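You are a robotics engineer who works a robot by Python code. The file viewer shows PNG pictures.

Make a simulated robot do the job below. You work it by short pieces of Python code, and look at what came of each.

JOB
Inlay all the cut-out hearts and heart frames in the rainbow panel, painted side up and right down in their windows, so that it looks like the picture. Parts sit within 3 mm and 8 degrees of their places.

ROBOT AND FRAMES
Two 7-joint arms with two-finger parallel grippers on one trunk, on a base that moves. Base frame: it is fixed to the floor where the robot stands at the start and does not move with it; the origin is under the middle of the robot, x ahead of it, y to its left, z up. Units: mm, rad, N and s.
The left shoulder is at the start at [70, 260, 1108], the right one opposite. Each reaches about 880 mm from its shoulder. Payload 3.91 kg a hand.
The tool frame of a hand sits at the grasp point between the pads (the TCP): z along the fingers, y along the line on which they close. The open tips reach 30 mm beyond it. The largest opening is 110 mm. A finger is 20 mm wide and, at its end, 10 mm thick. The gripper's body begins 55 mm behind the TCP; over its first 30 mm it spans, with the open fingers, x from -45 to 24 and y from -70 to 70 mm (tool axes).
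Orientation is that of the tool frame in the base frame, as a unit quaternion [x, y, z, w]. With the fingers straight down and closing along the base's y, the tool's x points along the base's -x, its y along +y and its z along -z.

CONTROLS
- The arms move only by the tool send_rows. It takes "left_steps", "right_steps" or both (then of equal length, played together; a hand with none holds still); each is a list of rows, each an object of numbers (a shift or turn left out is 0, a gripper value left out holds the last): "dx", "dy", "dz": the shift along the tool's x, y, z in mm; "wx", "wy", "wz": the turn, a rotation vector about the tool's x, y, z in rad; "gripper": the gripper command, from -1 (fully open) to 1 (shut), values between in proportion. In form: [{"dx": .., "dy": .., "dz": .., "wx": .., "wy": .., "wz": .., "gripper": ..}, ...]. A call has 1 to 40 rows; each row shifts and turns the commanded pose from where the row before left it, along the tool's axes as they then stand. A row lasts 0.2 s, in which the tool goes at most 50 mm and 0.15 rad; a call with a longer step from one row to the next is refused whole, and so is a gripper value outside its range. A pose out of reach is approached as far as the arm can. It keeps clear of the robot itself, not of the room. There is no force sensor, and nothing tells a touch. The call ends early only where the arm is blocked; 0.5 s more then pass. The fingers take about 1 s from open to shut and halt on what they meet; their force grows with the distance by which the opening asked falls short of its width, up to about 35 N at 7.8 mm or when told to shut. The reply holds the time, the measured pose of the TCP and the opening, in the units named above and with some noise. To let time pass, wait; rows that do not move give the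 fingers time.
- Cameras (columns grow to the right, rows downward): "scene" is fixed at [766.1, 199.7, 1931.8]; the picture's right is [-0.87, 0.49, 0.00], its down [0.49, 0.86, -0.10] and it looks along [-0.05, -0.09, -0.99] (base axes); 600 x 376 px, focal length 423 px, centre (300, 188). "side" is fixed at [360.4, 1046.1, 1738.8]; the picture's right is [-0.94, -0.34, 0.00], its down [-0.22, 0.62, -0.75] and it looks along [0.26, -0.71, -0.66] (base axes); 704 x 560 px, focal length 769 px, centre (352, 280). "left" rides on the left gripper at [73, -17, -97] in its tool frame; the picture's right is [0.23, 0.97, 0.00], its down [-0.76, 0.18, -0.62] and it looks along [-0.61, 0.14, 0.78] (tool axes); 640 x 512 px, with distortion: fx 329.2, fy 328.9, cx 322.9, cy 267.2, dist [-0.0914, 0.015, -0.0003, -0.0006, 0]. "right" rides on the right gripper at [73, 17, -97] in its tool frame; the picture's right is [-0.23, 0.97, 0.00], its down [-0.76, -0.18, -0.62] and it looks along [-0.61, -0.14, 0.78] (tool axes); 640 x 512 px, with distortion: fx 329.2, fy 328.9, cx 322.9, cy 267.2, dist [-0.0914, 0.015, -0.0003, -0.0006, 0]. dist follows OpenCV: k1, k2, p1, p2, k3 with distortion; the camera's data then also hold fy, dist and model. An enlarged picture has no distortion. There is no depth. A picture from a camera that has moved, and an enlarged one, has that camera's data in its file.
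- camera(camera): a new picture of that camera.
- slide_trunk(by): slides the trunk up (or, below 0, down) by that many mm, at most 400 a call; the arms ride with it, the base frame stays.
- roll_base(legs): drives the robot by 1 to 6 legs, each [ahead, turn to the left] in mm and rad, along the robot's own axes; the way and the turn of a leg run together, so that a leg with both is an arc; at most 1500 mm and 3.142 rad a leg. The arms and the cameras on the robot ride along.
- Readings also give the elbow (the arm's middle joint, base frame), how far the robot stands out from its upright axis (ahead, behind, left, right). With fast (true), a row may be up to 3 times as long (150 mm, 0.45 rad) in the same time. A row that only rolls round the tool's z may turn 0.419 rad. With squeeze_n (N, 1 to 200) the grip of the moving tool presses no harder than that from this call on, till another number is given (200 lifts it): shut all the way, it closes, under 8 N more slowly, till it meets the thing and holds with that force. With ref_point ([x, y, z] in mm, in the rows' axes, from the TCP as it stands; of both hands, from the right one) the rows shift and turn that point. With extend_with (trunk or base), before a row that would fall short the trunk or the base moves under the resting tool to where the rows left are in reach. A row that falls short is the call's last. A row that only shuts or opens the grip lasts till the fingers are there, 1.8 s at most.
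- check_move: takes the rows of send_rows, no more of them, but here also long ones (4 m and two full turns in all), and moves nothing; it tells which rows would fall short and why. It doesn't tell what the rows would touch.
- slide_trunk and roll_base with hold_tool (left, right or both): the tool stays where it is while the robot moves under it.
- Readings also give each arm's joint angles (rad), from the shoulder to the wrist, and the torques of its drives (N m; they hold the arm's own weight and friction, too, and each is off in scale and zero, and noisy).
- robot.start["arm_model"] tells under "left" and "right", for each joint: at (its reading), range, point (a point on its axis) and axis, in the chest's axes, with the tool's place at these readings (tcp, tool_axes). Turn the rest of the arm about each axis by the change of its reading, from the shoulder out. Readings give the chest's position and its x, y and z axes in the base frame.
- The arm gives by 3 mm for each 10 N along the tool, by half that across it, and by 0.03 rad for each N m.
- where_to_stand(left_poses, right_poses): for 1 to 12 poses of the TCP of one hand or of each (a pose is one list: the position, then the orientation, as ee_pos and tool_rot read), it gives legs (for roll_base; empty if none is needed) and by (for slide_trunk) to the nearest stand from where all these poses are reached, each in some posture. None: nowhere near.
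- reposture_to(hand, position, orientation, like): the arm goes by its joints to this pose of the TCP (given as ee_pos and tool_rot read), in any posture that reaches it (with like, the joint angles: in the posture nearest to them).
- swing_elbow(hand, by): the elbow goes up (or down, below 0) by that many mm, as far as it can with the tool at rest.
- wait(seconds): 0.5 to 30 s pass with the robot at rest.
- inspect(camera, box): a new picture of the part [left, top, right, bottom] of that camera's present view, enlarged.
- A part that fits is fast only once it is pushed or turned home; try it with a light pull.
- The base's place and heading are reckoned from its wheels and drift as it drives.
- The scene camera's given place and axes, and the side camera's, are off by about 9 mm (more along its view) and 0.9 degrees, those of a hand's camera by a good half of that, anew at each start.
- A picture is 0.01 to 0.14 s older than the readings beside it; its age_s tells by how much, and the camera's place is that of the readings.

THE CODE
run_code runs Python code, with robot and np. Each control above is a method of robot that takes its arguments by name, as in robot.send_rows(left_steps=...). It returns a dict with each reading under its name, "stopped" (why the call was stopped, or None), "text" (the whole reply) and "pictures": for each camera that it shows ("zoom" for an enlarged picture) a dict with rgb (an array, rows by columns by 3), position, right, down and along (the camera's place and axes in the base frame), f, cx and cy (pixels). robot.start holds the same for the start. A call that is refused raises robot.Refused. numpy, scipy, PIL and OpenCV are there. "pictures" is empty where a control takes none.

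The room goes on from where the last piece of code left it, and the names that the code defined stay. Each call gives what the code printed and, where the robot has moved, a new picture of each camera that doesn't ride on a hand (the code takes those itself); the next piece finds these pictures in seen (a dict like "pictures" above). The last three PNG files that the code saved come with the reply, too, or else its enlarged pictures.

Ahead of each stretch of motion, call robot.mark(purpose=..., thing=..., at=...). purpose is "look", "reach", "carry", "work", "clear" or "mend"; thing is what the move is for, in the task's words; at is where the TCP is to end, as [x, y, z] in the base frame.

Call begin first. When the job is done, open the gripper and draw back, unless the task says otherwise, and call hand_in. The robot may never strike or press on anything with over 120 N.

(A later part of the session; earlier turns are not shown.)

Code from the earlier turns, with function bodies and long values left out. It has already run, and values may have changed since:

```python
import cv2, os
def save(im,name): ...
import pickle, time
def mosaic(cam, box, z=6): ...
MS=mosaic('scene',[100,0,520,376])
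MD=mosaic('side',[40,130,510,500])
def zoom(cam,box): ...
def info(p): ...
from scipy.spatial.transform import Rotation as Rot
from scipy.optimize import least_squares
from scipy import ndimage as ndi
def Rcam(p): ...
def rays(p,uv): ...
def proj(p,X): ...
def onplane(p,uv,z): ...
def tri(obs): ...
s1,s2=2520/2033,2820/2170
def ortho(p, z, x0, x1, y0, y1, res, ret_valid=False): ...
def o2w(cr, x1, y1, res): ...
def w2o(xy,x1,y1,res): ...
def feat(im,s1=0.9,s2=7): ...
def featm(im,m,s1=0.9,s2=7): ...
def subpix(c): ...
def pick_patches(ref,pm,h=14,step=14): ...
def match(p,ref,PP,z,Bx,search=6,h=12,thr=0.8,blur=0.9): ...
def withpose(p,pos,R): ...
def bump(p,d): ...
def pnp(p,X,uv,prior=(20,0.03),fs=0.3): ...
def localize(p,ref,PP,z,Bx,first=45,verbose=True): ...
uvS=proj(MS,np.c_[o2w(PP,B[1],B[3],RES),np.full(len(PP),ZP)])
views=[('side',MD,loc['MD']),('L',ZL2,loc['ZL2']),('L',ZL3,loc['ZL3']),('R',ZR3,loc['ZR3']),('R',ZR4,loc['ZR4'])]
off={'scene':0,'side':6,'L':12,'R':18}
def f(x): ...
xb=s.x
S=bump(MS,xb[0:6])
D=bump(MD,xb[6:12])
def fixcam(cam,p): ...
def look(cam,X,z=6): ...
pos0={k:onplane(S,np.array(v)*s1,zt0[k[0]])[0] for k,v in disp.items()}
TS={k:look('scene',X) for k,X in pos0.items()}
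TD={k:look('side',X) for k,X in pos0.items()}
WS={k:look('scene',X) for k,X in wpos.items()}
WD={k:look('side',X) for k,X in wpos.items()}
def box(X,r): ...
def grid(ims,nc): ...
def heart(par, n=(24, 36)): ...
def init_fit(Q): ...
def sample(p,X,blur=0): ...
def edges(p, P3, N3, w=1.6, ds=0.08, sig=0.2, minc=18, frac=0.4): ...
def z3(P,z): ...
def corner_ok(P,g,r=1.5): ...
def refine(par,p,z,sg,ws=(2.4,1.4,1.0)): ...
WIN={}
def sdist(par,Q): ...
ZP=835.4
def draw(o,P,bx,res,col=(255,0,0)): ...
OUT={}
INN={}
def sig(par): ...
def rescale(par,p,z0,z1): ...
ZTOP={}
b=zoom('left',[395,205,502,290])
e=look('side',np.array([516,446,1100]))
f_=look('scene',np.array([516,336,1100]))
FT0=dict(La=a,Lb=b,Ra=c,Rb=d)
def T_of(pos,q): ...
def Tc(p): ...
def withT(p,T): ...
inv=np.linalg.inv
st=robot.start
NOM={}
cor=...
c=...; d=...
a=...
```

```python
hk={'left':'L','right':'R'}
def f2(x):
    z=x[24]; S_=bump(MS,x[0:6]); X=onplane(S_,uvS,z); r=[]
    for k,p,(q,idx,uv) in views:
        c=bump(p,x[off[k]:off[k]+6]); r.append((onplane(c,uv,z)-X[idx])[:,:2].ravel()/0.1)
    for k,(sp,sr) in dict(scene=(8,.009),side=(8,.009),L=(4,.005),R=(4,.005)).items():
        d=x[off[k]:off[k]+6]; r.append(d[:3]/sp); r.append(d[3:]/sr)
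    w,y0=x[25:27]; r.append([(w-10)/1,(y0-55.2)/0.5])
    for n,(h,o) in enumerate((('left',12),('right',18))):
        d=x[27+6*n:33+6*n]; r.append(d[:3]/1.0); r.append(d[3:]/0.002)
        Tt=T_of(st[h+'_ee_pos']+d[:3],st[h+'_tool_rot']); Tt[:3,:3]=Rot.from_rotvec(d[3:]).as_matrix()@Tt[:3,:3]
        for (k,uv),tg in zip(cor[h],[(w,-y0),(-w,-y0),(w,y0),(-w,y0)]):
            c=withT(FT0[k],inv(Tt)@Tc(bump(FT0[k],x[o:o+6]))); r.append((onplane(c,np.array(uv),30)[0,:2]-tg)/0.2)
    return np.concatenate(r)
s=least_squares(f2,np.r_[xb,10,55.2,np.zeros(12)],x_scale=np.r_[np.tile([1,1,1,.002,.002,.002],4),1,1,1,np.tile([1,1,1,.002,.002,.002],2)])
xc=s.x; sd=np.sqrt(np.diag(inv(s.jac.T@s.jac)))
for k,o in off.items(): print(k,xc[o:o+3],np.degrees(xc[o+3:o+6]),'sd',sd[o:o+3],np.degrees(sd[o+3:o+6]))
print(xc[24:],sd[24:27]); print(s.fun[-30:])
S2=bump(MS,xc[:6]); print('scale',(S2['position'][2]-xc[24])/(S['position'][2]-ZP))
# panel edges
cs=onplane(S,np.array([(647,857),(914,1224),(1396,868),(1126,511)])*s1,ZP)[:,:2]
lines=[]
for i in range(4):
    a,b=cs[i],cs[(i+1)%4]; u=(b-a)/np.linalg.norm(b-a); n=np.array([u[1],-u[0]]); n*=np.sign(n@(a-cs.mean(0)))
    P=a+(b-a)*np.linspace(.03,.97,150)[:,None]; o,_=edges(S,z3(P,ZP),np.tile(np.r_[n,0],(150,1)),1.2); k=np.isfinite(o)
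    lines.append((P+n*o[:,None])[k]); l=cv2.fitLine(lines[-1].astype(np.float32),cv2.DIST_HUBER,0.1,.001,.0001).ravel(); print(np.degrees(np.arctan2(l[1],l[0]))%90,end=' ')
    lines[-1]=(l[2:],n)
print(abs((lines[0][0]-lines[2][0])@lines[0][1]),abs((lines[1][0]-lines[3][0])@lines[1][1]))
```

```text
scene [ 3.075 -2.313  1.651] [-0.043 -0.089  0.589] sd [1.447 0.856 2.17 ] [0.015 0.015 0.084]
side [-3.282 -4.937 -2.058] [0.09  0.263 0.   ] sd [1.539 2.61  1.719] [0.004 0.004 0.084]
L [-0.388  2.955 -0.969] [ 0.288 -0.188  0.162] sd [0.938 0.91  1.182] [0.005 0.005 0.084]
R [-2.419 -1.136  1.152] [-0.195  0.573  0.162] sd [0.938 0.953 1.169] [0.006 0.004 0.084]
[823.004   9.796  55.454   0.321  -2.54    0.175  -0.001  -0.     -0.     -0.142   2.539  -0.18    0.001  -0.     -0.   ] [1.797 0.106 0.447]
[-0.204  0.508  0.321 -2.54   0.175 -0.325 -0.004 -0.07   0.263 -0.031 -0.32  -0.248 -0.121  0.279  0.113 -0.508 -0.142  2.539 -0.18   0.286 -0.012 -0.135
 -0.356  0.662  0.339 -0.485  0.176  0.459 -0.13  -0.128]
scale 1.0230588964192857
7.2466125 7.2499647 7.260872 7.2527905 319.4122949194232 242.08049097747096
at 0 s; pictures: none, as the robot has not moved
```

```python
H0=S['position'][2]-ZP
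s=least_squares(lambda x:np.r_[f2(x),((MS['position'][2]+x[2]-x[24])/H0-1.033)/1e-4],xc,x_scale=np.r_[np.tile([1,1,1,.002,.002,.002],4),1,1,1,np.tile([1,1,1,.002,.002,.002],2)])
xc=s.x
for k,o in off.items(): print(k,xc[o:o+3],np.degrees(xc[o+3:o+6]))
print(xc[24:])
Sold,Dold,ZPold=S,D,ZP
S=bump(MS,xc[:6]); D=bump(MD,xc[6:12]); ZP=xc[24]; ZT=ZP-20.0
FIX={'scene':(S['position'].copy(),Rcam(S)),'side':(D['position'].copy(),Rcam(D))}
for d,c in ((TS,'scene'),(WS,'scene'),(TD,'side'),(WD,'side')):
    for k in d: d[k]=fixcam(c,d[k])
TH={k:(8 if k[0]=='w' else 14 if k in('hY','hP','hB','hV') else 11) for k in pos0}
def conv(par,z0,z1):
    q=np.array(par,float)
    for i in (0,3,6): q[i:i+2]=onplane(S,proj(Sold,np.r_[par[i:i+2],z0]),z1)[0,:2]
    q[[2,5]]*=(S['position'][2]-z1)/(Sold['position'][2]-z0); return q
print({k:round((Sold['position'][2]-ZPold)*1.033-(Sold['position'][2]-z)*1.033+20,2) for k,z in ZTOP.items()})
for k in WIN: WIN[k]=conv(WIN[k],ZPold,ZP)
for k in OUT:
    OUT[k]=conv(OUT[k],pos0[k][2],ZT+TH[k])
    if k in INN: INN[k]=conv(INN[k],pos0[k][2],ZT+TH[k])
pos1={k:onplane(S,proj(Sold,X),ZT+TH[k])[0] for k,X in pos0.items()}
HE={}
for n,(h,o) in enumerate((('left',12),('right',18))):
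    d=xc[27+6*n:33+6*n]; Tt=T_of(st[h+'_ee_pos']+d[:3],st[h+'_tool_rot']); Tt[:3,:3]=Rot.from_rotvec(d[3:]).as_matrix()@Tt[:3,:3]
    HE[h]=inv(Tt)@Tc(bump(st['pictures'][h],xc[o:o+6])); print(HE[h])
print(ZP,ZT)
for k in 'YPBVOT':
    ch=[WIN[k],OUT['w'+k],INN['w'+k]]+([OUT['c'+k],INN['c'+k]] if 'c'+k in OUT else [])+[OUT['h'+k]]
    print(k,[ (sig(a)-sig(b))[:3].round(2) for a,b in zip(ch[::2],ch[1::2])])
```

```text
scene [ 6.817 -2.056  7.815] [-0.042 -0.09   0.594]
side [-3.6    3.493  2.188] [0.09  0.263 0.006]
L [ 0.211  4.942 -1.729] [ 0.289 -0.188  0.167]
R [-2.439 -3.273  0.669] [-0.195  0.573  0.167]
[818.39    9.752  55.203   0.582  -0.64    0.004  -0.     -0.      0.     -0.493   0.513  -0.094   0.      0.     -0.   ]
{'wV': np.float64(8.24), 'wY': np.float64(7.98), 'wP': np.float64(7.97), 'wT': np.float64(8.15), 'wO': np.float64(8.08), 'cB': np.float64(11.93), 'cV': np.float64(11.0), 'cP': np.float64(10.98), 'hO': np.float64(10.99), 'hV': np.float64(14.14), 'hP': np.float64(14.01), 'hB': np.float64(14.03)}
[[  0.23   -0.758  -0.61   71.031]
 [  0.973   0.177   0.148 -12.503]
 [ -0.004  -0.628   0.779 -94.549]
 [  0.      0.      0.      1.   ]]
[[ -0.225  -0.769  -0.599  75.353]
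 [  0.974  -0.173  -0.143  14.505]
 [  0.006  -0.615   0.788 -97.059]
 [  0.      0.      0.      1.   ]]
818.3902743360595 798.3902743360595
Y [array([0.45, 0.53, 0.02]), array([0.48, 0.44, 0.04]), array([0.51, 0.45, 0.05])]
P [array([ 0.51,  0.53, -0.08]), array([0.44, 0.46, 0.01]), array([0.53, 0.49, 0.02])]
B [array([ 0.5 ,  0.59, -0.  ]), array([ 0.48,  0.48, -0.07]), array([ 0.53,  0.56, -0.06])]
V [array([0.41, 0.53, 0.09]), array([0.42, 0.46, 0.06]), array([0.57, 0.45, 0.06])]
O [array([ 0.47,  0.49, -0.02]), array([0.55, 0.53, 0.01])]
T [array([0.51, 0.54, 0.01]), array([0.6 , 0.45, 0.02])]
at 0 s; pictures: none, as the robot has not moved
```

```python
def offset(par,d):
    g=heart(par)[2]; q=np.array(par,float); q[[2,5]]+=d
    q[6:8]=g['tip']+np.linalg.solve(np.array([g['n1'],g['n2']]),[d,d]); return q
def R2(a): return np.array([[np.cos(a),-np.sin(a)],[np.sin(a),np.cos(a)]])
def place(par,pose):
    q=np.array(par,float)
    for i in (0,3,6): q[i:i+2]=R2(pose[2])@par[i:i+2]+pose[:2]
    return q
def frame_of(par):
    P=heart(par,(80,120))[0]; m=cv2.moments((P-P.mean(0)).astype(np.float32)); c=P.mean(0)+np.array([m['m10'],m['m01']])/m['m00']
    u=(par[0:2]+par[3:5])/2-par[6:8]; return np.r_[c,np.arctan2(u[1],u[0])]
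def local(par,pose):
    q=np.array(par,float)
    for i in (0,3,6): q[i:i+2]=R2(-pose[2])@(par[i:i+2]-pose[:2])
    return q
def fitpose(shape,par,pose0,d=0):
    Q=heart(par,(30,40))[0]; Q=Q[corner_ok(Q,heart(par)[2],1)]
    s=least_squares(lambda x:sdist(place(shape,x),Q)-d,pose0,x_scale=[1,1,.02]); return s.x,np.abs(s.fun).max()
def edges(p,P3,N3,w=1.6,ds=0.08,sig=0.2,minc=18,frac=0.4,dircheck=0.8):
    s=np.arange(-w,w+1e-6,ds); T3=np.cross(N3,[0,0,1.]); dt=max(sig,0.12)
    X=P3[:,None]+N3[:,None]*s[None,:,None]
    c3,ok=sample(p,np.concatenate([X-T3[:,None]*dt,X,X+T3[:,None]*dt],0)); n=len(P3)
    c=(c3[:n]+2*c3[n:2*n]+c3[2*n:])/4; ok=ok[n:2*n]
    g=np.linalg.norm(ndi.gaussian_filter1d(c,sig/ds,axis=1,order=1,mode='nearest'),axis=2)/ds
    gt=np.linalg.norm(ndi.gaussian_filter1d(c3[2*n:]-c3[:n],sig/ds,axis=1,mode='nearest'),axis=2)/(2*dt)
    good=g>dircheck*np.hypot(g,gt)
    off=np.full(n,np.nan); st=np.zeros(n)
    for i in range(n):
        if not ok[i].all(): continue
        gi=g[i]; m=(gi*good[i]).max()
        if m<minc: continue
        pk=np.where((gi[1:-1]>=gi[:-2])&(gi[1:-1]>gi[2:])&(gi[1:-1]>max(frac*m,minc))&good[i][1:-1])[0]+1
        if len(pk)==0: continue
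        j=pk[0]; a,b,cc=gi[j-1:j+2]; off[i]=s[j]+ds*0.5*(a-cc)/(a-2*b+cc); st[i]=b
    return off,st
SH={};SHI={};POSE={};GOAL={}
for k in OUT:
    POSE[k]=frame_of(OUT[k]); SH[k]=local(OUT[k],POSE[k])
    if k in INN: SHI[k]=local(INN[k],POSE[k])
ims=[]
for k in ('s1','s2','s3','s4'):
    w=offset(WIN[k],-.5); GOAL[k]=frame_of(w); SH[k]=local(w,GOAL[k]); X=pos1[k]; best=None
    bx=box(X,30); o=ortho(TS[k],X[2],*bx,.3); m=o[...,1]>150+(35 if k!='s1' else 0); m&=np.abs(o[...,0].astype(int)-o[...,1])<12
    Q=o2w(np.argwhere(m)[:,::-1],bx[1],bx[3],.3); Q=Q[np.linalg.norm(Q-np.median(Q,0),axis=1)<26][::4]
    for a in np.arange(0,6.28,.4):
        s=least_squares(lambda x:np.maximum(sdist(place(SH[k],x),Q),0),np.r_[Q.mean(0),a],x_scale=[1,1,.05],max_nfev=25)
        if best is None or s.cost<best.cost: best=s
    x=np.r_[best.x,X[2]]
    for w_ in (1.6,1.0,.8):
        obs=[]
        for p in (TS[k],TD[k]):
            P,N,g=heart(place(SH[k],x),(40,60)); o_,st_=edges(p,z3(P,x[3]),z3(N,0),w_,minc=25); kk=np.isfinite(o_)&corner_ok(P,g,1)
            obs.append((p,proj(p,z3((P+N*o_[:,None])[kk],x[3]))))
        s=least_squares(lambda x:np.concatenate([sdist(place(SH[k],x),onplane(p,uv,x[3])[:,:2]) for p,uv in obs]),x,loss='cauchy',f_scale=.12,x_scale=[1,1,.05,1]); x=s.x
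    POSE[k]=x[:3]; print(k,x,x[3]-ZT,np.median(np.abs(s.fun)),len(s.fun))
    for p in (TS[k],TD[k]):
        o=ortho(p,x[3],*bx,.2); draw(o,heart(place(SH[k],x),(40,60))[0],bx,.2,(0,255,0)); ims.append(o)
save(grid(ims,4),'a.png')
PARENT={}
for k in 'YPBVOT':
    ch=[c+k for c in 'wch' if c+k in OUT]; hole=WIN[k]; pr=None
    for c in ch:
        GOAL[c],e=fitpose(SH[c],hole,frame_of(hole),0.5); PARENT[c]=pr; pr=c
        if c in SHI: hole=place(SHI[c],GOAL[c])
wrap=lambda a:(a+np.pi)%(2*np.pi)-np.pi
for k in POSE: print(k,POSE[k][:2].round(0),'->',GOAL[k][:2].round(0),'turn',np.degrees(wrap(GOAL[k][2]-POSE[k][2])).round(0))
for n,a in dict(frontfar=(788,0),corner=(1689,1179),end=(900,1790),back1=(0,803),back2=(470,1440),box1=(738,233),box2=(167,428)).items(): print(n,onplane(S,np.array(a)*s1,ZT))
for n,a,b in [('cardTR',(471,1418),(462,217)),('cardBR',(829,1212),(931,864)),('cardBL',(1047,1602),(622,1338))]:
    print(n,tri([(S,np.array(a)*s1),(D,np.array(b)*s2)])[0])
```

```text
s1 [523.418 242.992   5.404 808.317] 9.92691340695194 0.07539897919491034 319
s2 [ 882.592 -303.546    1.799  808.477] 10.08651618988381 0.11640474876276174 324
s3 [769.022 321.656   0.022 808.226] 9.835873891230221 0.09734843999678212 335
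s4 [784.645 384.042  -0.25  808.205] 9.815007398602688 0.10025496428992255 346
wB [ 628. -168.] -> [642. 138.] turn 9.0
wV [1040. -259.] -> [595.   8.] turn 43.0
wY [1036.  -35.] -> [786. 158.] turn -122.0
wP [525. 341.] -> [724.  36.] turn 27.0
wT [ 845. -231.] -> [556. 144.] turn 8.0
wO [725. 412.] -> [810.  66.] turn 6.0
cY [ 709. -111.] -> [785. 158.] turn 9.0
cB [1036.  136.] -> [641. 138.] turn -137.0
cV [705. 291.] -> [593.   8.] turn 27.0
cP [650. 376.] -> [722.  36.] turn -24.0
hT [ 730. -250.] -> [553. 143.] turn 42.0
hO [961.  89.] -> [809.  66.] turn 42.0
hY [ 603. -307.] -> [783. 157.] turn 27.0
hV [ 787. -159.] -> [591.   9.] turn 34.0
hP [819. -86.] -> [720.  36.] turn 43.0
hB [ 938. -121.] -> [640. 138.] turn -74.0
s1 [523. 243.] -> [821.   7.] turn 84.0
s2 [ 883. -304.] -> [708. 176.] turn -103.0
s3 [769. 322.] -> [660. -20.] turn -25.0
s4 [785. 384.] -> [558.  80.] turn 26.0
frontfar [[ 548.502 -429.903  798.39 ]]
corner [[440.738 415.252 798.39 ]]
end [[978.183 488.781 798.39 ]]
back1 [[1164.333 -225.842  798.39 ]]
back2 [[1094.974  214.263  798.39 ]]
box1 [[ 641.841 -318.598  798.39 ]]
box2 [[ 984.17  -375.088  798.39 ]]
cardTR [1015.375  202.352 1062.618]
cardBR [864.217 200.972 804.436]
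cardBL [860.913 440.176 804.442]
at 0 s; pictures: a.png
```

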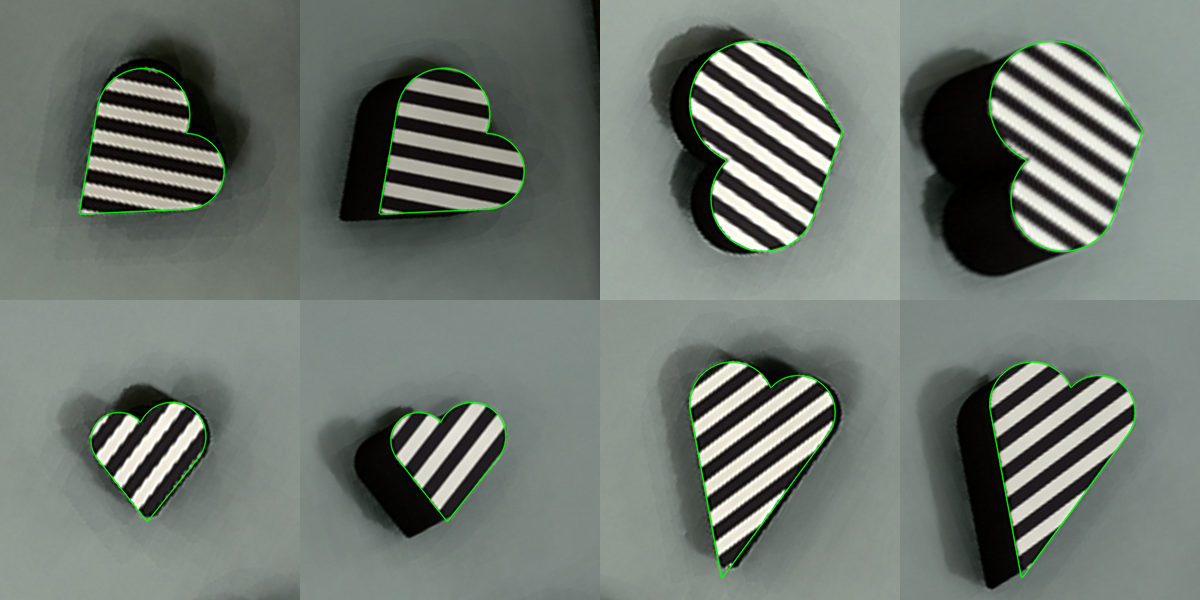

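```python
for k in ('s1','s2','s3','s4'): TH[k]=10; PARENT[k]=None
AM=st['arm_model']
def rod(a,t):
    K=np.array([[0,-a[2],a[1]],[a[2],0,-a[0]],[-a[1],a[0],0]]); return np.eye(3)+np.sin(t)*K+(1-np.cos(t))*K@K
ARM={h:dict(at=np.array(m['at']),rg=np.array(m['range']),p=np.array(m['point']),a=np.array(m['axis'])/np.linalg.norm(m['axis'],axis=1)[:,None],tcp=np.array(m['tcp']),R=Rot.from_matrix(np.array(m['tool_axes']).T).as_matrix()) for h,m in AM.items()}
def fk(h,q,full=False):
    m=ARM[h]; R=np.eye(3); t=np.zeros(3); ps=[];ax=[]
    for i in range(7):
        ps.append(R@m['p'][i]+t); ax.append(R@m['a'][i])
        Ri=rod(m['a'][i],q[i]-m['at'][i]); t=t+R@(m['p'][i]-Ri@m['p'][i]); R=R@Ri
    T=np.eye(4); T[:3,:3]=R@m['R']; T[:3,3]=R@m['tcp']+t
    return (T,np.array(ps),np.array(ax)) if full else T
def rotlog(R):
    v=np.array([R[2,1]-R[1,2],R[0,2]-R[2,0],R[1,0]-R[0,1]])/2; s=np.linalg.norm(v); c=(np.trace(R)-1)/2
    if s<1e-6: return v if c>0 else Rot.from_matrix(R).as_rotvec()
    return v/s*np.arctan2(s,c)
def ik(h,Tg,q0,marg=0.03,it=60):
    m=ARM[h]; q=np.array(q0,float); lo=m['rg'][:,0]+marg; hi=m['rg'][:,1]-marg; q=np.clip(q,lo,hi)
    for _ in range(it):
        T,ps,ax=fk(h,q,True); e=np.r_[(Tg[:3,3]-T[:3,3])/300,rotlog(Tg[:3,:3]@T[:3,:3].T)]
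        if np.linalg.norm(e)<1e-3: break
        J=np.vstack([np.cross(ax,T[:3,3]-ps).T/300,ax.T]); free=np.ones(7,bool)
        for _ in range(3):
            Jf=J*free; dq=Jf.T@np.linalg.solve(Jf@Jf.T+1e-3*np.eye(6),e); bad=((q<=lo+1e-9)&(dq<0))|((q>=hi-1e-9)&(dq>0))
            if not bad.any(): break
            free&=~bad
        q=np.clip(q+dq*min(1,.4/max(np.abs(dq).max(),1e-9)),lo,hi)
    return q,np.linalg.norm(e)
def Tdown(p,yaw):
    T=np.eye(4); T[:3,:3]=Rot.from_euler('z',yaw).as_matrix()@np.diag([-1.,1,-1]); T[:3,3]=p; return T
# reach map of the right arm in chest axes; entry = q7 for yaw 0 (wrist roll ignored for reach)
import copy
rg7=ARM['right']['rg'][6].copy(); ARM['right']['rg'][6]=[-9,9]
for dz in (-170,-270,-370):
    print('tcp below chest',dz); ys=np.arange(400,-901,-100); print('    ',' '.join('%5d'%y for y in ys))
    for x in range(750,149,-100):
        row=[]
        for y in ys:
            q,e=ik('right',Tdown([x,y,dz],0),[1.2,.6,-1,1.2,-.5,.8,2.]); row.append('%5.1f'%q[6] if e<2e-3 else '    .')
        print('%4d'%x,' '.join(row))
ARM['right']['rg'][6]=rg7
def pose7(T): return [float(v) for v in np.r_[T[:3,3],Rot.from_matrix(T[:3,:3]).as_quat()]]
print(robot.where_to_stand(right_poses=[pose7(Tdown([1040,-259,832],0)),pose7(Tdown([595,8,850],0))])['text'])
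print(robot.check_move(right_steps=[dict(dx=-175,dy=-100,dz=320)])['text'])
```

```text
tcp below chest -170
       400   300   200   100     0  -100  -200  -300  -400  -500  -600  -700  -800  -900
 750     .     .     .     .     .     .     .     .     .     .     .     .     .     .
 650     .     .     .     .   2.6   2.4   2.3   2.2   1.9     .     .     .     .     .
 550     .     .     .     .   2.9   2.9   2.8   2.6   2.3   2.0   1.6     .     .     .
 450     .     .     .   3.3   3.3   3.3   3.1   2.9   2.6   2.2   1.8     .     .     .
 350     .     .     .   3.7   3.7   3.7     .     .   2.8     .     .     .     .     .
 250     .     .     .   4.0   4.1     .     .     .     .   2.4   1.9   1.5   1.1   1.1
 150     .     .     .     .     .     .     .     .     .     .   1.8   1.4   1.1   0.8
tcp below chest -270
       400   300   200   100     0  -100  -200  -300  -400  -500  -600  -700  -800  -900
 750     .     .     .     .     .     .     .     .     .     .     .     .     .     .
 650     .     .     .     .   2.6   2.4   2.3   2.1   1.9   1.6     .     .     .     .
 550     .     .     .     .   2.9   2.9   2.7   2.5   2.3   2.0   1.6     .     .     .
 450     .     .     .   3.2   3.3   3.3   3.1   2.9   2.5   2.2   1.8   1.4     .     .
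 350     .     .     .   3.6   3.7   3.7   3.5   3.1   2.7   2.3     .     .   1.1     .
 250     .     .     .     .   4.1     .     .     .     .   2.3   1.9   1.5   1.1   1.4
 150     .     .     .     .     .     .     .     .     .     .   1.7   1.4   1.1   1.0
tcp below chest -370
       400   300   200   100     0  -100  -200  -300  -400  -500  -600  -700  -800  -900
 750     .     .     .     .     .     .     .     .     .     .     .     .     .     .
 650     .     .     .     .     .   2.2   2.2   2.1   1.8   1.7     .     .     .     .
 550     .     .     .     .   2.7   2.7   2.6   2.4   2.2   1.9   1.5     .     .     .
 450     .     .     .   3.1   3.2   3.1   3.0   2.7   2.4   2.1   1.7   1.3     .     .
 350     .     .     .   3.5   3.6   3.5   3.4   3.0   2.6   2.2   1.8   1.4   0.9     .
 250     .     .     .     .   4.0   4.0     .     .     .   2.2   1.8   1.5   1.1   1.6
 150     .     .     .     .     .     .     .     .     .   2.0   1.7   1.5   1.2   1.0
legs: [[0.0, -0.785], [318.2, 0.0], [0.0, 1.833]]
by: 0.0
every row is in reach
at 0 s; pictures: scene, side
```

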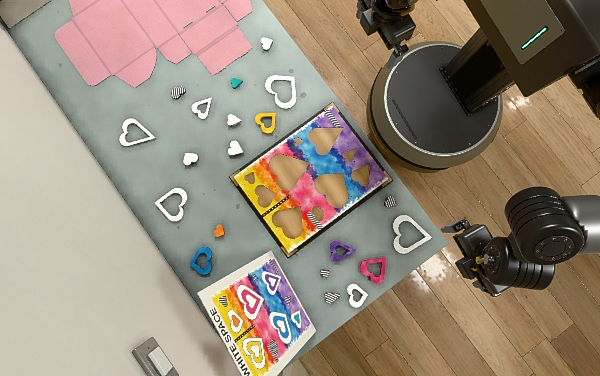

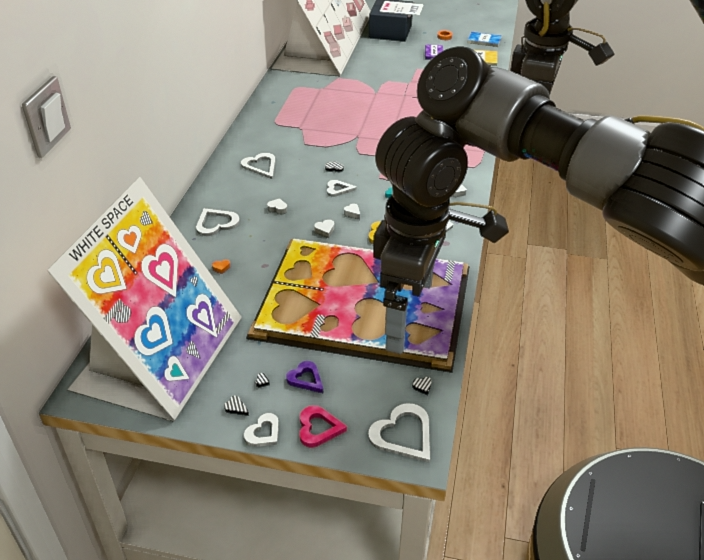

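```python
def ikfull(h,Tg,seeds,marg=0.05):
    best=None
    for q0 in seeds:
        q,e=ik(h,Tg,q0,marg,50)
        if e<1.5e-3: return q
    return None
seeds=[[2.4,.3,-1.7,1.6,-1.3,.8,2.5],[1.2,.6,-1,1.2,-.5,.8,2.],[0.2,.6,-.3,1.5,0,.3,1.],[.6,1.2,-1.2,1.8,-1,0,1]]
ARM['right']['rg'][6]=[-9,9]
t=time.time()
for dz in (-120,-270,-400,-500,-580):
    print('tcp below chest',dz); ys=np.arange(140,-901,-80); print('    ',' '.join('%4d'%y for y in ys))
    for x in range(750,-51,-80):
        row=[]
        for y in ys:
            q=ikfull('right',Tdown([x,y,dz],0),seeds) if np.linalg.norm([x-70,y+260,dz+190])<700 else None; row.append('%4.1f'%q[6] if q is not None else '   .')
        print('%4d'%x,' '.join(row))
ARM['right']['rg'][6]=rg7; print(time.time()-t)
```

```text
tcp below chest -120
      140   60  -20 -100 -180 -260 -340 -420 -500 -580 -660 -740 -820 -900
 750    .    .    .    .    .    .    .    .    .    .    .    .    .    .
 670    .    .    .  2.3  2.3  2.2  2.0    .    .    .    .    .    .    .
 590    .    .  2.7  2.7  2.6  2.5  2.3  2.1  1.8    .    .    .    .    .
 510    .  3.1  3.1  3.0  2.9  2.8  2.6  2.3  2.1  1.8    .    .    .    .
 430    .  3.4  3.4  3.4  3.2  3.0  2.8  2.5    .    .  1.7  1.5  1.5    .
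 350  3.6  3.7  3.7  3.7  3.5    .  3.0  2.7  2.3  2.0  1.6  1.3  1.0    .
 270    .  4.0  4.1    .    .    .    .    .  2.3  2.0  1.6  1.3  1.0  1.2
 190    .  4.3    .    .    .    .    .    .    .  1.9  1.6  1.3  1.0  0.9
 110    .    .    .    .    .    .    .    .    .  1.7  1.4  1.2  0.9  0.8
  30    .    .    .    .    .    .    .    .    .    .  1.2  1.0  0.8  0.6
 -50    .    .    .    .    .    .    .    .    .  1.2  1.4  0.8  0.7  0.7
tcp below chest -270
      140   60  -20 -100 -180 -260 -340 -420 -500 -580 -660 -740 -820 -900
 750    .    .    .    .    .    .    .    .    .    .    .    .    .    .
 670    .    .    .  2.5  2.4  2.3  2.1  1.9    .    .    .    .    .    .
 590    .  2.8  2.8  2.8  2.7  2.6  2.4  2.2  1.9  1.7    .    .    .    .
 510    .  3.1  3.1  3.1  3.0  2.8  2.6  2.4  2.1  1.9  1.6    .    .    .
 430    .  3.4  3.4  3.4  3.2  3.0  2.8  2.5  2.2  1.9  1.7  1.4    .    .
 350    .  3.7  3.7  3.7  3.6    .  3.0  2.7  2.3  2.1  1.8  1.3  1.0    .
 270    .  4.0  4.1    .    .    .    .    .  2.3  2.0  1.6  1.3  1.0  1.7
 190    .    .    .    .    .    .    .    .    .  1.9  1.6  1.3  1.0  1.1
 110    .    .    .    .    .    .    .    .    .  1.7  1.5  1.3  1.0  0.8
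  30    .    .    .    .    .    .    .    .    .  1.5  1.3  1.2  1.0  0.9
 -50    .    .    .    .    .    .    .    .    .  1.2  1.1  1.0  1.0  0.9
tcp below chest -400
      140   60  -20 -100 -180 -260 -340 -420 -500 -580 -660 -740 -820 -900
 750    .    .    .    .    .    .    .    .    .    .    .    .    .    .
 670    .    .  0.9  2.4  2.3  2.2  2.1  1.9  0.2    .    .    .    .    .
 590    .    .  2.7  2.7  2.6  2.5  2.3  2.1  1.9  1.7 -0.4    .    .    .
 510    .  3.0  3.0  3.0  2.8  2.7  2.5  2.3  2.1  1.8  1.6 -0.4    .    .
 430    .  3.3  3.3  3.2  3.1  2.9  2.6  2.4  2.1  1.9  1.7  1.5    .    .
 350    .  3.6  3.6  3.5  3.3  3.1  2.8  2.5  2.2  1.9  1.7  1.5  1.4    .
 270    .  3.8  3.9  3.8  3.7    .  2.9  2.5  2.1  1.8  1.6  1.3  1.3    .
 190    .    .  4.2    .    .    .    .    .  2.0  1.7  1.4  1.3  1.0  1.5
 110    .    .    .    .    .    .    .    .  1.8  1.6  1.3  1.1  0.8  1.6
  30    .    .    .    .    .    .    .    .  1.4  1.4  1.4  1.3  0.9  1.2
 -50    .    .    .    .    .    .    .    .  1.1  1.2  1.2  1.2  1.2  1.1
tcp below chest -500
      140   60  -20 -100 -180 -260 -340 -420 -500 -580 -660 -740 -820 -900
 750    .    .    .    .    .    .    .    .    .    .    .    .    .    .
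 670    .    .    .    .  0.7  0.7  0.4    .    .    .    .    .    .    .
 590    .    .  2.6  2.6  2.5  2.4  2.2  2.1  1.9 -0.1    .    .    .    .
 510    .  2.8  2.9  2.8  2.7  2.5  2.4  2.2  2.0  1.8  1.7    .    .    .
 430    .  3.1  3.1  3.0  2.9  2.7  2.5  2.3  2.0  1.9  1.7  1.6    .    .
 350  0.7  3.3  3.3  3.2  3.1  2.8  2.5  2.3  2.1  1.9  1.7  1.7    .    .
 270  0.9  3.6  3.6  3.6  3.4  3.0  2.6  2.3  2.0  1.8  1.7  1.6  1.7    .
 190  1.9  3.8  3.9  3.9  3.7  3.2  2.5  2.1  1.9  1.7  1.6  1.5  1.7    .
 110  2.0  1.8  1.7  4.4  1.1  0.7  2.1  1.8  1.7  1.2  1.0  0.8  1.7    .
  30  2.3  1.3  1.5  1.8  2.1  2.8  1.0  1.4  1.5  1.0  1.0  1.6  0.1    .
 -50  2.6  1.6  1.8  2.2  2.6  3.1  0.6  1.1  1.3  1.4  1.5  1.8  2.4    .
tcp below chest -580
      140   60  -20 -100 -180 -260 -340 -420 -500 -580 -660 -740 -820 -900
 750    .    .    .    .    .    .    .    .    .    .    .    .    .    .
 670    .    .    .    .    .    .    .    .    .    .    .    .    .    .
 590    .    .    .  2.5  2.3  2.2  2.1  2.0    .    .    .    .    .    .
 510    .  1.5  2.7  2.6  2.5  2.4  2.3  2.1  1.9  1.8    .    .    .    .
 430    .  2.9  2.9  2.8  2.7  2.5  2.3  2.1  2.0  1.9  1.7    .    .    .
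 350  2.2  3.1  3.1  3.0  2.8  2.6  2.4  2.2  2.0  1.9  1.8  1.8    .    .
 270  2.8  3.3  3.3  3.2  3.0  2.7  2.4  2.2  2.0  1.9  1.8  1.9    .    .
 190  3.0  3.5  3.7  3.5  3.3  2.8  2.4  2.1  1.9  1.8  1.8  1.8    .    .
 110  0.1  3.6  3.9  3.8  3.4  2.6  2.0  1.9  1.8  1.7  0.6  0.3  1.7    .
  30  3.0  1.0  4.0  1.6  4.0  1.0  1.5  1.6  1.6  1.6  0.6  0.3  2.0    .
 -50  3.0  1.3  1.9  2.6  3.4  0.7  1.1  1.4  1.5  1.6  0.5  2.0    .    .
15.77392029762268
at 0 s; pictures: none, as the robot has not moved
```

```python
from collections import deque
ARM['right']['rg'][6]=[-9,9]
gx=np.arange(-200,781,25); gy=np.arange(-950,176,25); gz=np.arange(-570,-169,50)
OKG=np.zeros((len(gx),len(gy),len(gz)),bool); QG=np.zeros(OKG.shape+(7,)); tried=np.zeros(OKG.shape,int)
i0=(int(np.argmin(abs(gx-500))),int(np.argmin(abs(gy+300))),5)
q,e=ik('right',Tdown([gx[i0[0]],gy[i0[1]],gz[i0[2]]],0),st['right_joint angles']); OKG[i0]=True; QG[i0]=q; dq=deque([i0]); t=time.time()
while dq:
    c=dq.popleft()
    for d in ((1,0,0),(-1,0,0),(0,1,0),(0,-1,0),(0,0,1),(0,0,-1)):
        n=tuple(np.add(c,d))
        if min(n)<0 or any(a>=b for a,b in zip(n,OKG.shape)) or OKG[n] or tried[n]>=2: continue
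        P=np.array([gx[n[0]],gy[n[1]],gz[n[2]]]); tried[n]+=1
        if np.hypot(P[0],P[1])<300: continue
        q,e=ik('right',Tdown(P,0),QG[c],0.08,20)
        if e<1.5e-3: OKG[n]=True; QG[n]=q; dq.append(n)
ARM['right']['rg'][6]=rg7; print(time.time()-t,OKG.sum())
from scipy.interpolate import RegularGridInterpolator as RGI
SD=np.stack([(ndi.distance_transform_edt(OKG[...,k])-ndi.distance_transform_edt(~OKG[...,k]))*25 for k in range(len(gz))],2); SD-=np.sign(SD)*12.5
sdf=RGI((gx,gy,gz),SD,bounds_error=False,fill_value=-200)
nT=np.array([0.992,0.1265]); vT=np.array([-0.1265,0.992]); dT=489.7
names=list(POSE)+['@'+k for k in WIN]; pts=np.array([np.r_[POSE[k][:2],832] for k in POSE]+[np.r_[frame_of(WIN[k])[:2],850] for k in WIN])
def marg(base,hd,cz):
    c=(pts[:,:2]-base)@R2(hd); return sdf(np.c_[c,pts[:,2]-cz])
res=[]
for v in range(-300,151,25):
    for hd in range(30,100,5):
        base=nT*(dT-305)+vT*v; M=np.array([marg(base,np.radians(hd),cz) for cz in range(1050,1401,25)])
        res.append((M.max(0).min(),v,hd,base.round(0),names[np.argmin(M.max(0))]))
res.sort(key=lambda r:-r[0])
for r in res[:8]: print(r)
_,v,hd,base,_=res[0]
for cz in (1100,1150,1200,1250,1300,1350,1400): print(cz,{n:int(m) for n,m in zip(names,marg(base,np.radians(hd),cz)) if m<25})
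a=zoom('right',[120,20,520,220]); b=zoom('side',[300,380,704,560]); save(np.hstack([a['rgb'],b['rgb'][:512]]),'a.png')
```

```text
23.414382457733154 7476
(np.float64(66.44232775462031), -175, 90, array([ 205., -150.]), 'wV')
(np.float64(65.16540510750166), -150, 85, array([ 202., -125.]), 'cB')
(np.float64(62.59454281058368), -125, 85, array([ 199., -101.]), 'wV')
(np.float64(58.52400132507235), -200, 95, array([ 209., -175.]), 'wV')
(np.float64(57.94520795109406), -75, 80, array([193., -51.]), 'wV')
(np.float64(52.8529631059669), -150, 90, array([ 202., -125.]), 'wV')
(np.float64(50.33966781424719), -100, 80, array([196., -76.]), 'cB')
(np.float64(50.028289532179016), -200, 90, array([ 209., -175.]), 's4')
1100 {'wB': -100, 'cY': -38, 'cB': 15, 'hT': 22, 'hY': -95, '@P': -16, '@s2': 2, '@B': -22, '@s3': -86, '@V': -133, '@s4': -110, '@T': -54}
1150 {'wB': -83, 'cY': -33, 'hT': 23, 'hY': -104, '@P': -2, '@B': -7, '@s3': -75, '@V': -122, '@s4': -93, '@T': -36}
1200 {'wB': -50, 'wV': 24, 'cY': -9, 'hT': 13, 'hY': -20, '@P': 23, '@B': 15, '@s3': -51, '@V': -96, '@s4': -70, '@T': -19}
1250 {'wB': -16, 'wV': 3, 'hT': -11, '@s3': -16, '@V': -57, '@s4': -36, '@T': 13}
1300 {'wV': -2, 'cB': 14, 'hT': 21, '@V': 8}
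1350 {'wV': 2, 'wT': 16, 'cB': -2, 'hV': 9, 's2': 15}
1400 {'wV': -46, 'wY': 7, 'wT': 2, 'wO': 4, 'cB': -22, 's2': 16, 's4': 4}
at 0 s; pictures: a.png
```

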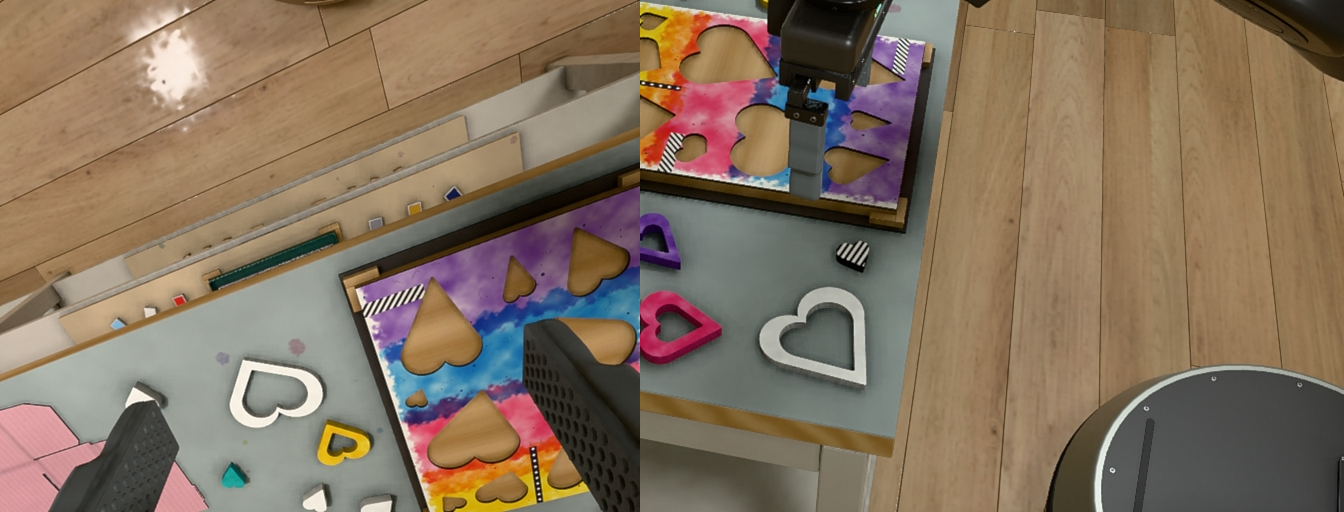

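```python
def grasps(k):
    g=heart(SH[k])[2]; P=heart(SH[k],(80,120))[0]; out=[]
    for nm,n,p,c,r in (('side1',g['n1'],g['p1'],g['c2'],g['r2']),('side2',g['n2'],g['p2'],g['c1'],g['r1'])):
        u=p-g['tip']; L=np.linalg.norm(u); u/=L; s=(c-g['tip'])@u; foot=g['tip']+u*s; far=c-n*r
        if s<4 or s>L-1.5: continue
        out.append(dict(name=nm,c=(foot+far)/2,n=n,w=(foot-far)@n,s=s,L=L))
    v=g['c2']-g['c1']; d=np.linalg.norm(v); v/=d
    out.append(dict(name='lobes',c=((g['c1']-v*g['r1'])+(g['c2']+v*g['r2']))/2,n=v,w=d+g['r1']+g['r2'],s=0,L=0))
    return out
for k in SH: print(k,[(g['name'],round(g['w'],1),round(g['s']),round(g['L']),round(float(np.cross(np.r_[g['n'],0],np.r_[g['c'],0])[2]))) for g in grasps(k)])
def rel_rows(T0,Ts):
    rows=[]
    for T in Ts:
        d=inv(T0)@T; w=Rot.from_matrix(d[:3,:3]).as_rotvec()
        rows.append(dict(dx=float(d[0,3]),dy=float(d[1,3]),dz=float(d[2,3]),wx=float(w[0]),wy=float(w[1]),wz=float(w[2]))); T0=T
    return rows
T0=T_of(st['right_ee_pos'],st['right_tool_rot'])
def test(base,hd,cz,lst):
    out=[]
    for n in lst:
        p=pts[names.index(n)]; c=(p[:2]-base)@R2(hd); Tg=Tdown(np.r_[c+[3.7,1.3],p[2]-cz+1108.5],-1.2)
        r=robot.check_move(right_steps=rel_rows(T0,[Tdown([500,-380,900],-.6),Tdown([380,-560,Tg[2,3]],-1.2) if c[0]<300 else Tdown([480,-380,Tg[2,3]],-1.2),Tg]))
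        print(cz,n,c.round(0),r['text'][:230])
base=np.array([196.,-76]); hd=np.radians(80)
test(base,hd,1340,['wB','hY','@V','@s3','@s4','wV','cB','wY','wO','s4'])
test(base,hd,1220,['wV','cB','wY','@B','@P','cY'])
```

```text
wB [('side1', np.float64(91.5), 19, 51, -10), ('side2', np.float64(81.6), 17, 58, 18), ('lobes', np.float64(104.0), 0, 0, -7)]
wV [('side1', np.float64(74.6), 57, 73, 4), ('side2', np.float64(72.5), 58, 77, -5), ('lobes', np.float64(78.1), 0, 0, -15)]
wY [('side1', np.float64(80.3), 31, 58, -5), ('side2', np.float64(78.3), 28, 57, 10), ('lobes', np.float64(90.1), 0, 0, -9)]
wP [('side1', np.float64(91.0), 44, 74, -7), ('side2', np.float64(93.6), 47, 74, 2), ('lobes', np.float64(102.0), 0, 0, -13)]
wT [('side1', np.float64(50.0), 38, 47, 3), ('side2', np.float64(47.8), 37, 51, -2), ('lobes', np.float64(52.1), 0, 0, -10)]
wO [('side1', np.float64(49.9), 14, 38, -7), ('side2', np.float64(54.9), 11, 30, 8), ('lobes', np.float64(62.1), 0, 0, -4)]
cY [('side1', np.float64(56.2), 22, 41, -4), ('side2', np.float64(54.8), 20, 40, 7), ('lobes', np.float64(63.0), 0, 0, -6)]
cB [('side1', np.float64(64.1), 13, 36, -7), ('side2', np.float64(57.1), 12, 40, 12), ('lobes', np.float64(72.8), 0, 0, -5)]
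cV [('side1', np.float64(52.2), 40, 51, 3), ('side2', np.float64(50.7), 41, 54, -3), ('lobes', np.float64(54.6), 0, 0, -10)]
cP [('side1', np.float64(63.7), 31, 52, -5), ('side2', np.float64(65.6), 33, 52, 2), ('lobes', np.float64(71.5), 0, 0, -9)]
hT [('side1', np.float64(26.8), 20, 26, 2), ('side2', np.float64(25.7), 20, 27, -1), ('lobes', np.float64(28.0), 0, 0, -5)]
hO [('side1', np.float64(26.8), 8, 20, -4), ('side2', np.float64(29.6), 6, 16, 4), ('lobes', np.float64(33.4), 0, 0, -2)]
hY [('side1', np.float64(32.1), 13, 23, -2), ('side2', np.float64(31.4), 11, 23, 4), ('lobes', np.float64(36.0), 0, 0, -3)]
hV [('side1', np.float64(29.7), 23, 29, 2), ('side2', np.float64(29.0), 23, 31, -2), ('lobes', np.float64(31.2), 0, 0, -6)]
hP [('side1', np.float64(36.4), 18, 30, -3), ('side2', np.float64(37.4), 19, 30, 1), ('lobes', np.float64(40.8), 0, 0, -5)]
hB [('side1', np.float64(36.6), 8, 20, -4), ('side2', np.float64(32.6), 7, 23, 7), ('lobes', np.float64(41.6), 0, 0, -3)]
s1 [('side1', np.float64(28.5), 14, 22, -1), ('side2', np.float64(27.2), 12, 22, 3), ('lobes', np.float64(31.0), 0, 0, -4)]
s2 [('lobes', np.float64(42.1), 0, 0, -1)]
s3 [('side1', np.float64(20.2), 9, 16, -2), ('side2', np.float64(21.2), 10, 16, 0), ('lobes', np.float64(23.0), 0, 0, -3)]
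s4 [('side1', np.float64(27.5), 29, 36, 4), ('side2', np.float64(28.5), 30, 34, -5), ('lobes', np.float64(29.2), 0, 0, -8)]
1340 wB [ -16. -441.] right hand would fall short: row 1, 2, 3 (row 1: joint 5, 7 at its end (1 is at the shoulder); short by 400.0 mm and 0.611 rad; another posture of the arm reaches the last pose; with extend_with the robot looks for a place from wh
1340 hY [-156. -441.] right hand would fall short: row 1, 2, 3 (row 1: joint 5, 7 at its end (1 is at the shoulder); short by 400.0 mm and 0.611 rad; another posture of the arm reaches the last pose; with extend_with the robot looks for a place from wh
1340 @V [ 152. -379.] right hand would fall short: row 1, 2, 3 (row 1: joint 5, 7 at its end (1 is at the shoulder); short by 400.0 mm and 0.611 rad; another posture of the arm reaches the last pose; with extend_with the robot looks for a place from wh
1340 @s3 [ 136. -447.] right hand would fall short: row 1, 2, 3 (row 1: joint 5, 7 at its end (1 is at the shoulder); short by 400.0 mm and 0.611 rad; another posture of the arm reaches the last pose; with extend_with the robot looks for a place from wh
1340 @s4 [ 216. -329.] right hand would fall short: row 1, 2, 3 (row 1: joint 5, 7 at its end (1 is at the shoulder); short by 400.0 mm and 0.611 rad; another posture of the arm reaches the last pose; with extend_with the robot looks for a place from wh
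1340 wV [ -33. -863.] right hand would fall short: row 1, 2, 3 (row 1: joint 5, 7 at its end (1 is at the shoulder); short by 400.0 mm and 0.611 rad; another posture of the arm reaches the last pose; with extend_with the robot looks for a place from wh
1340 cB [ 355. -791.] right hand would fall short: row 1, 2, 3 (row 1: joint 5, 7 at its end (1 is at the shoulder); short by 400.0 mm and 0.611 rad; another posture of the arm reaches the last pose; with extend_with the robot looks for a place from wh
1340 wY [ 186. -820.] right hand would fall short: row 1, 2, 3 (row 1: joint 5, 7 at its end (1 is at the shoulder); short by 400.0 mm and 0.611 rad; another posture of the arm reaches the last pose; with extend_with the robot looks for a place from wh
1340 wO [ 573. -436.] right hand would fall short: row 1, 2, 3 (row 1: joint 5, 7 at its end (1 is at the shoulder); short by 400.0 mm and 0.611 rad; another posture of the arm reaches the last pose; with extend_with the robot looks for a place from wh
1340 s4 [ 555. -500.] right hand would fall short: row 1, 2, 3 (row 1: joint 5, 7 at its end (1 is at the shoulder); short by 400.0 mm and 0.611 rad; another posture of the arm reaches the last pose; with extend_with the robot looks for a place from wh
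1220 wV [ -33. -863.] right hand would fall short: row 1, 2, 3 (row 1: joint 5, 7 at its end (1 is at the shoulder); short by 400.0 mm and 0.611 rad; another posture of the arm reaches the last pose; with extend_with the robot looks for a place from wh
1220 cB [ 355. -791.] right hand would fall short: row 1, 2, 3 (row 1: joint 5, 7 at its end (1 is at the shoulder); short by 400.0 mm and 0.611 rad; another posture of the arm reaches the last pose; with extend_with the robot looks for a place from wh
1220 wY [ 186. -820.] right hand would fall short: row 1, 2, 3 (row 1: joint 5, 7 at its end (1 is at the shoulder); short by 400.0 mm and 0.611 rad; another posture of the arm reaches the last pose; with extend_with the robot looks for a place from wh
1220 @B [ 288. -402.] right hand would fall short: row 1, 2, 3 (row 1: joint 5, 7 at its end (1 is at the shoulder); short by 400.0 mm and 0.611 rad; another posture of the arm reaches the last pose; with extend_with the robot looks for a place from wh
1220 @P [ 202. -501.] right hand would fall short: row 1, 2, 3 (row 1: joint 5, 7 at its end (1 is at the shoulder); short by 400.0 mm and 0.611 rad; another posture of the arm reaches the last pose; with extend_with the robot looks for a place from wh
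1220 cY [  55. -511.] right hand would fall short: row 1, 2, 3 (row 1: joint 5, 7 at its end (1 is at the shoulder); short by 400.0 mm and 0.611 rad; another posture of the arm reaches the last pose; with extend_with the robot looks for a place from wh
at 0 s; pictures: scene, side
```

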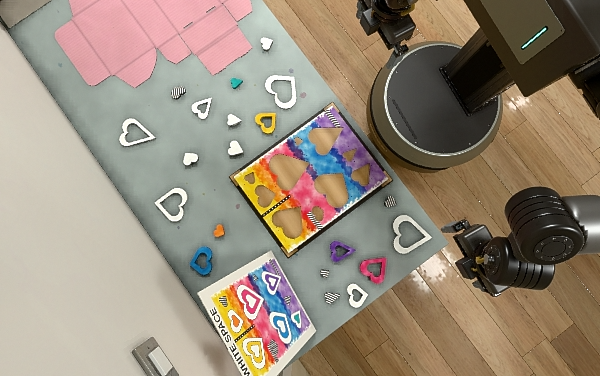

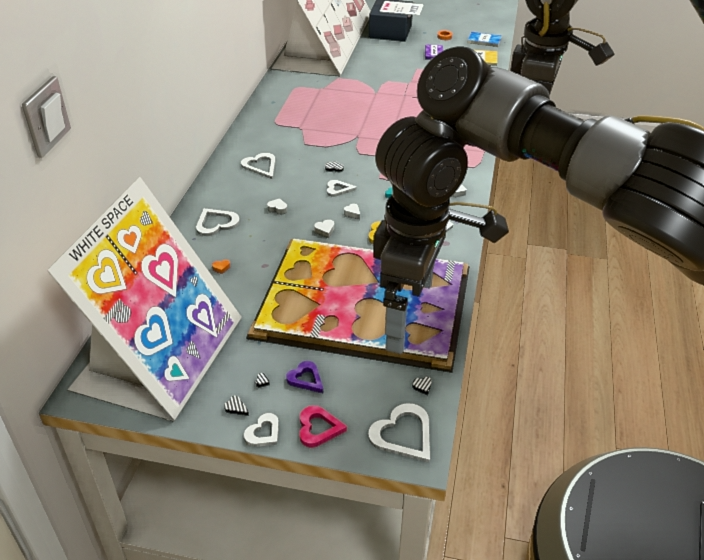

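```python
def test(base,hd,cz,lst):
    out=[]
    for n in lst:
        p=pts[names.index(n)]; c=(p[:2]-base)@R2(hd); Tg=Tdown(np.r_[c+[3.7,1.3],p[2]-cz+1108.5],1.2)
        r=robot.check_move(right_steps=rel_rows(T0,[Tdown([500,-380,900],.8),Tdown([380,-560,Tg[2,3]],1.2) if c[0]<300 else Tdown([480,-380,Tg[2,3]],1.2),Tg]))
        print(cz,n,c.round(0),r['text'][:150])
test(base,hd,1340,['wB','hY','@V','@s3','@s4','wV','cB','wY','wO','s4','hO','@T','hT'])
test(base,hd,1220,['wV','cB','wY','@B','@P','cY'])
```

```text
1340 wB [ -16. -441.] every row is in reach
1340 hY [-156. -441.] every row is in reach
1340 @V [ 152. -379.] every row is in reach
1340 @s3 [ 136. -447.] every row is in reach
1340 @s4 [ 216. -329.] every row is in reach
1340 wV [ -33. -863.] every row is in reach
1340 cB [ 355. -791.] every row is in reach
1340 wY [ 186. -820.] every row is in reach
1340 wO [ 573. -436.] every row is in reach
1340 s4 [ 555. -500.] every row is in reach
1340 hO [ 296. -725.] every row is in reach
1340 @T [ 279. -316.] every row is in reach
1340 hT [ -79. -556.] every row is in reach
1220 wV [ -33. -863.] every row is in reach
1220 cB [ 355. -791.] every row is in reach
1220 wY [ 186. -820.] every row is in reach
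1220 @B [ 288. -402.] every row is in reach
1220 @P [ 202. -501.] every row is in reach
1220 cY [  55. -511.] every row is in reach
at 0 s; pictures: scene, side
```

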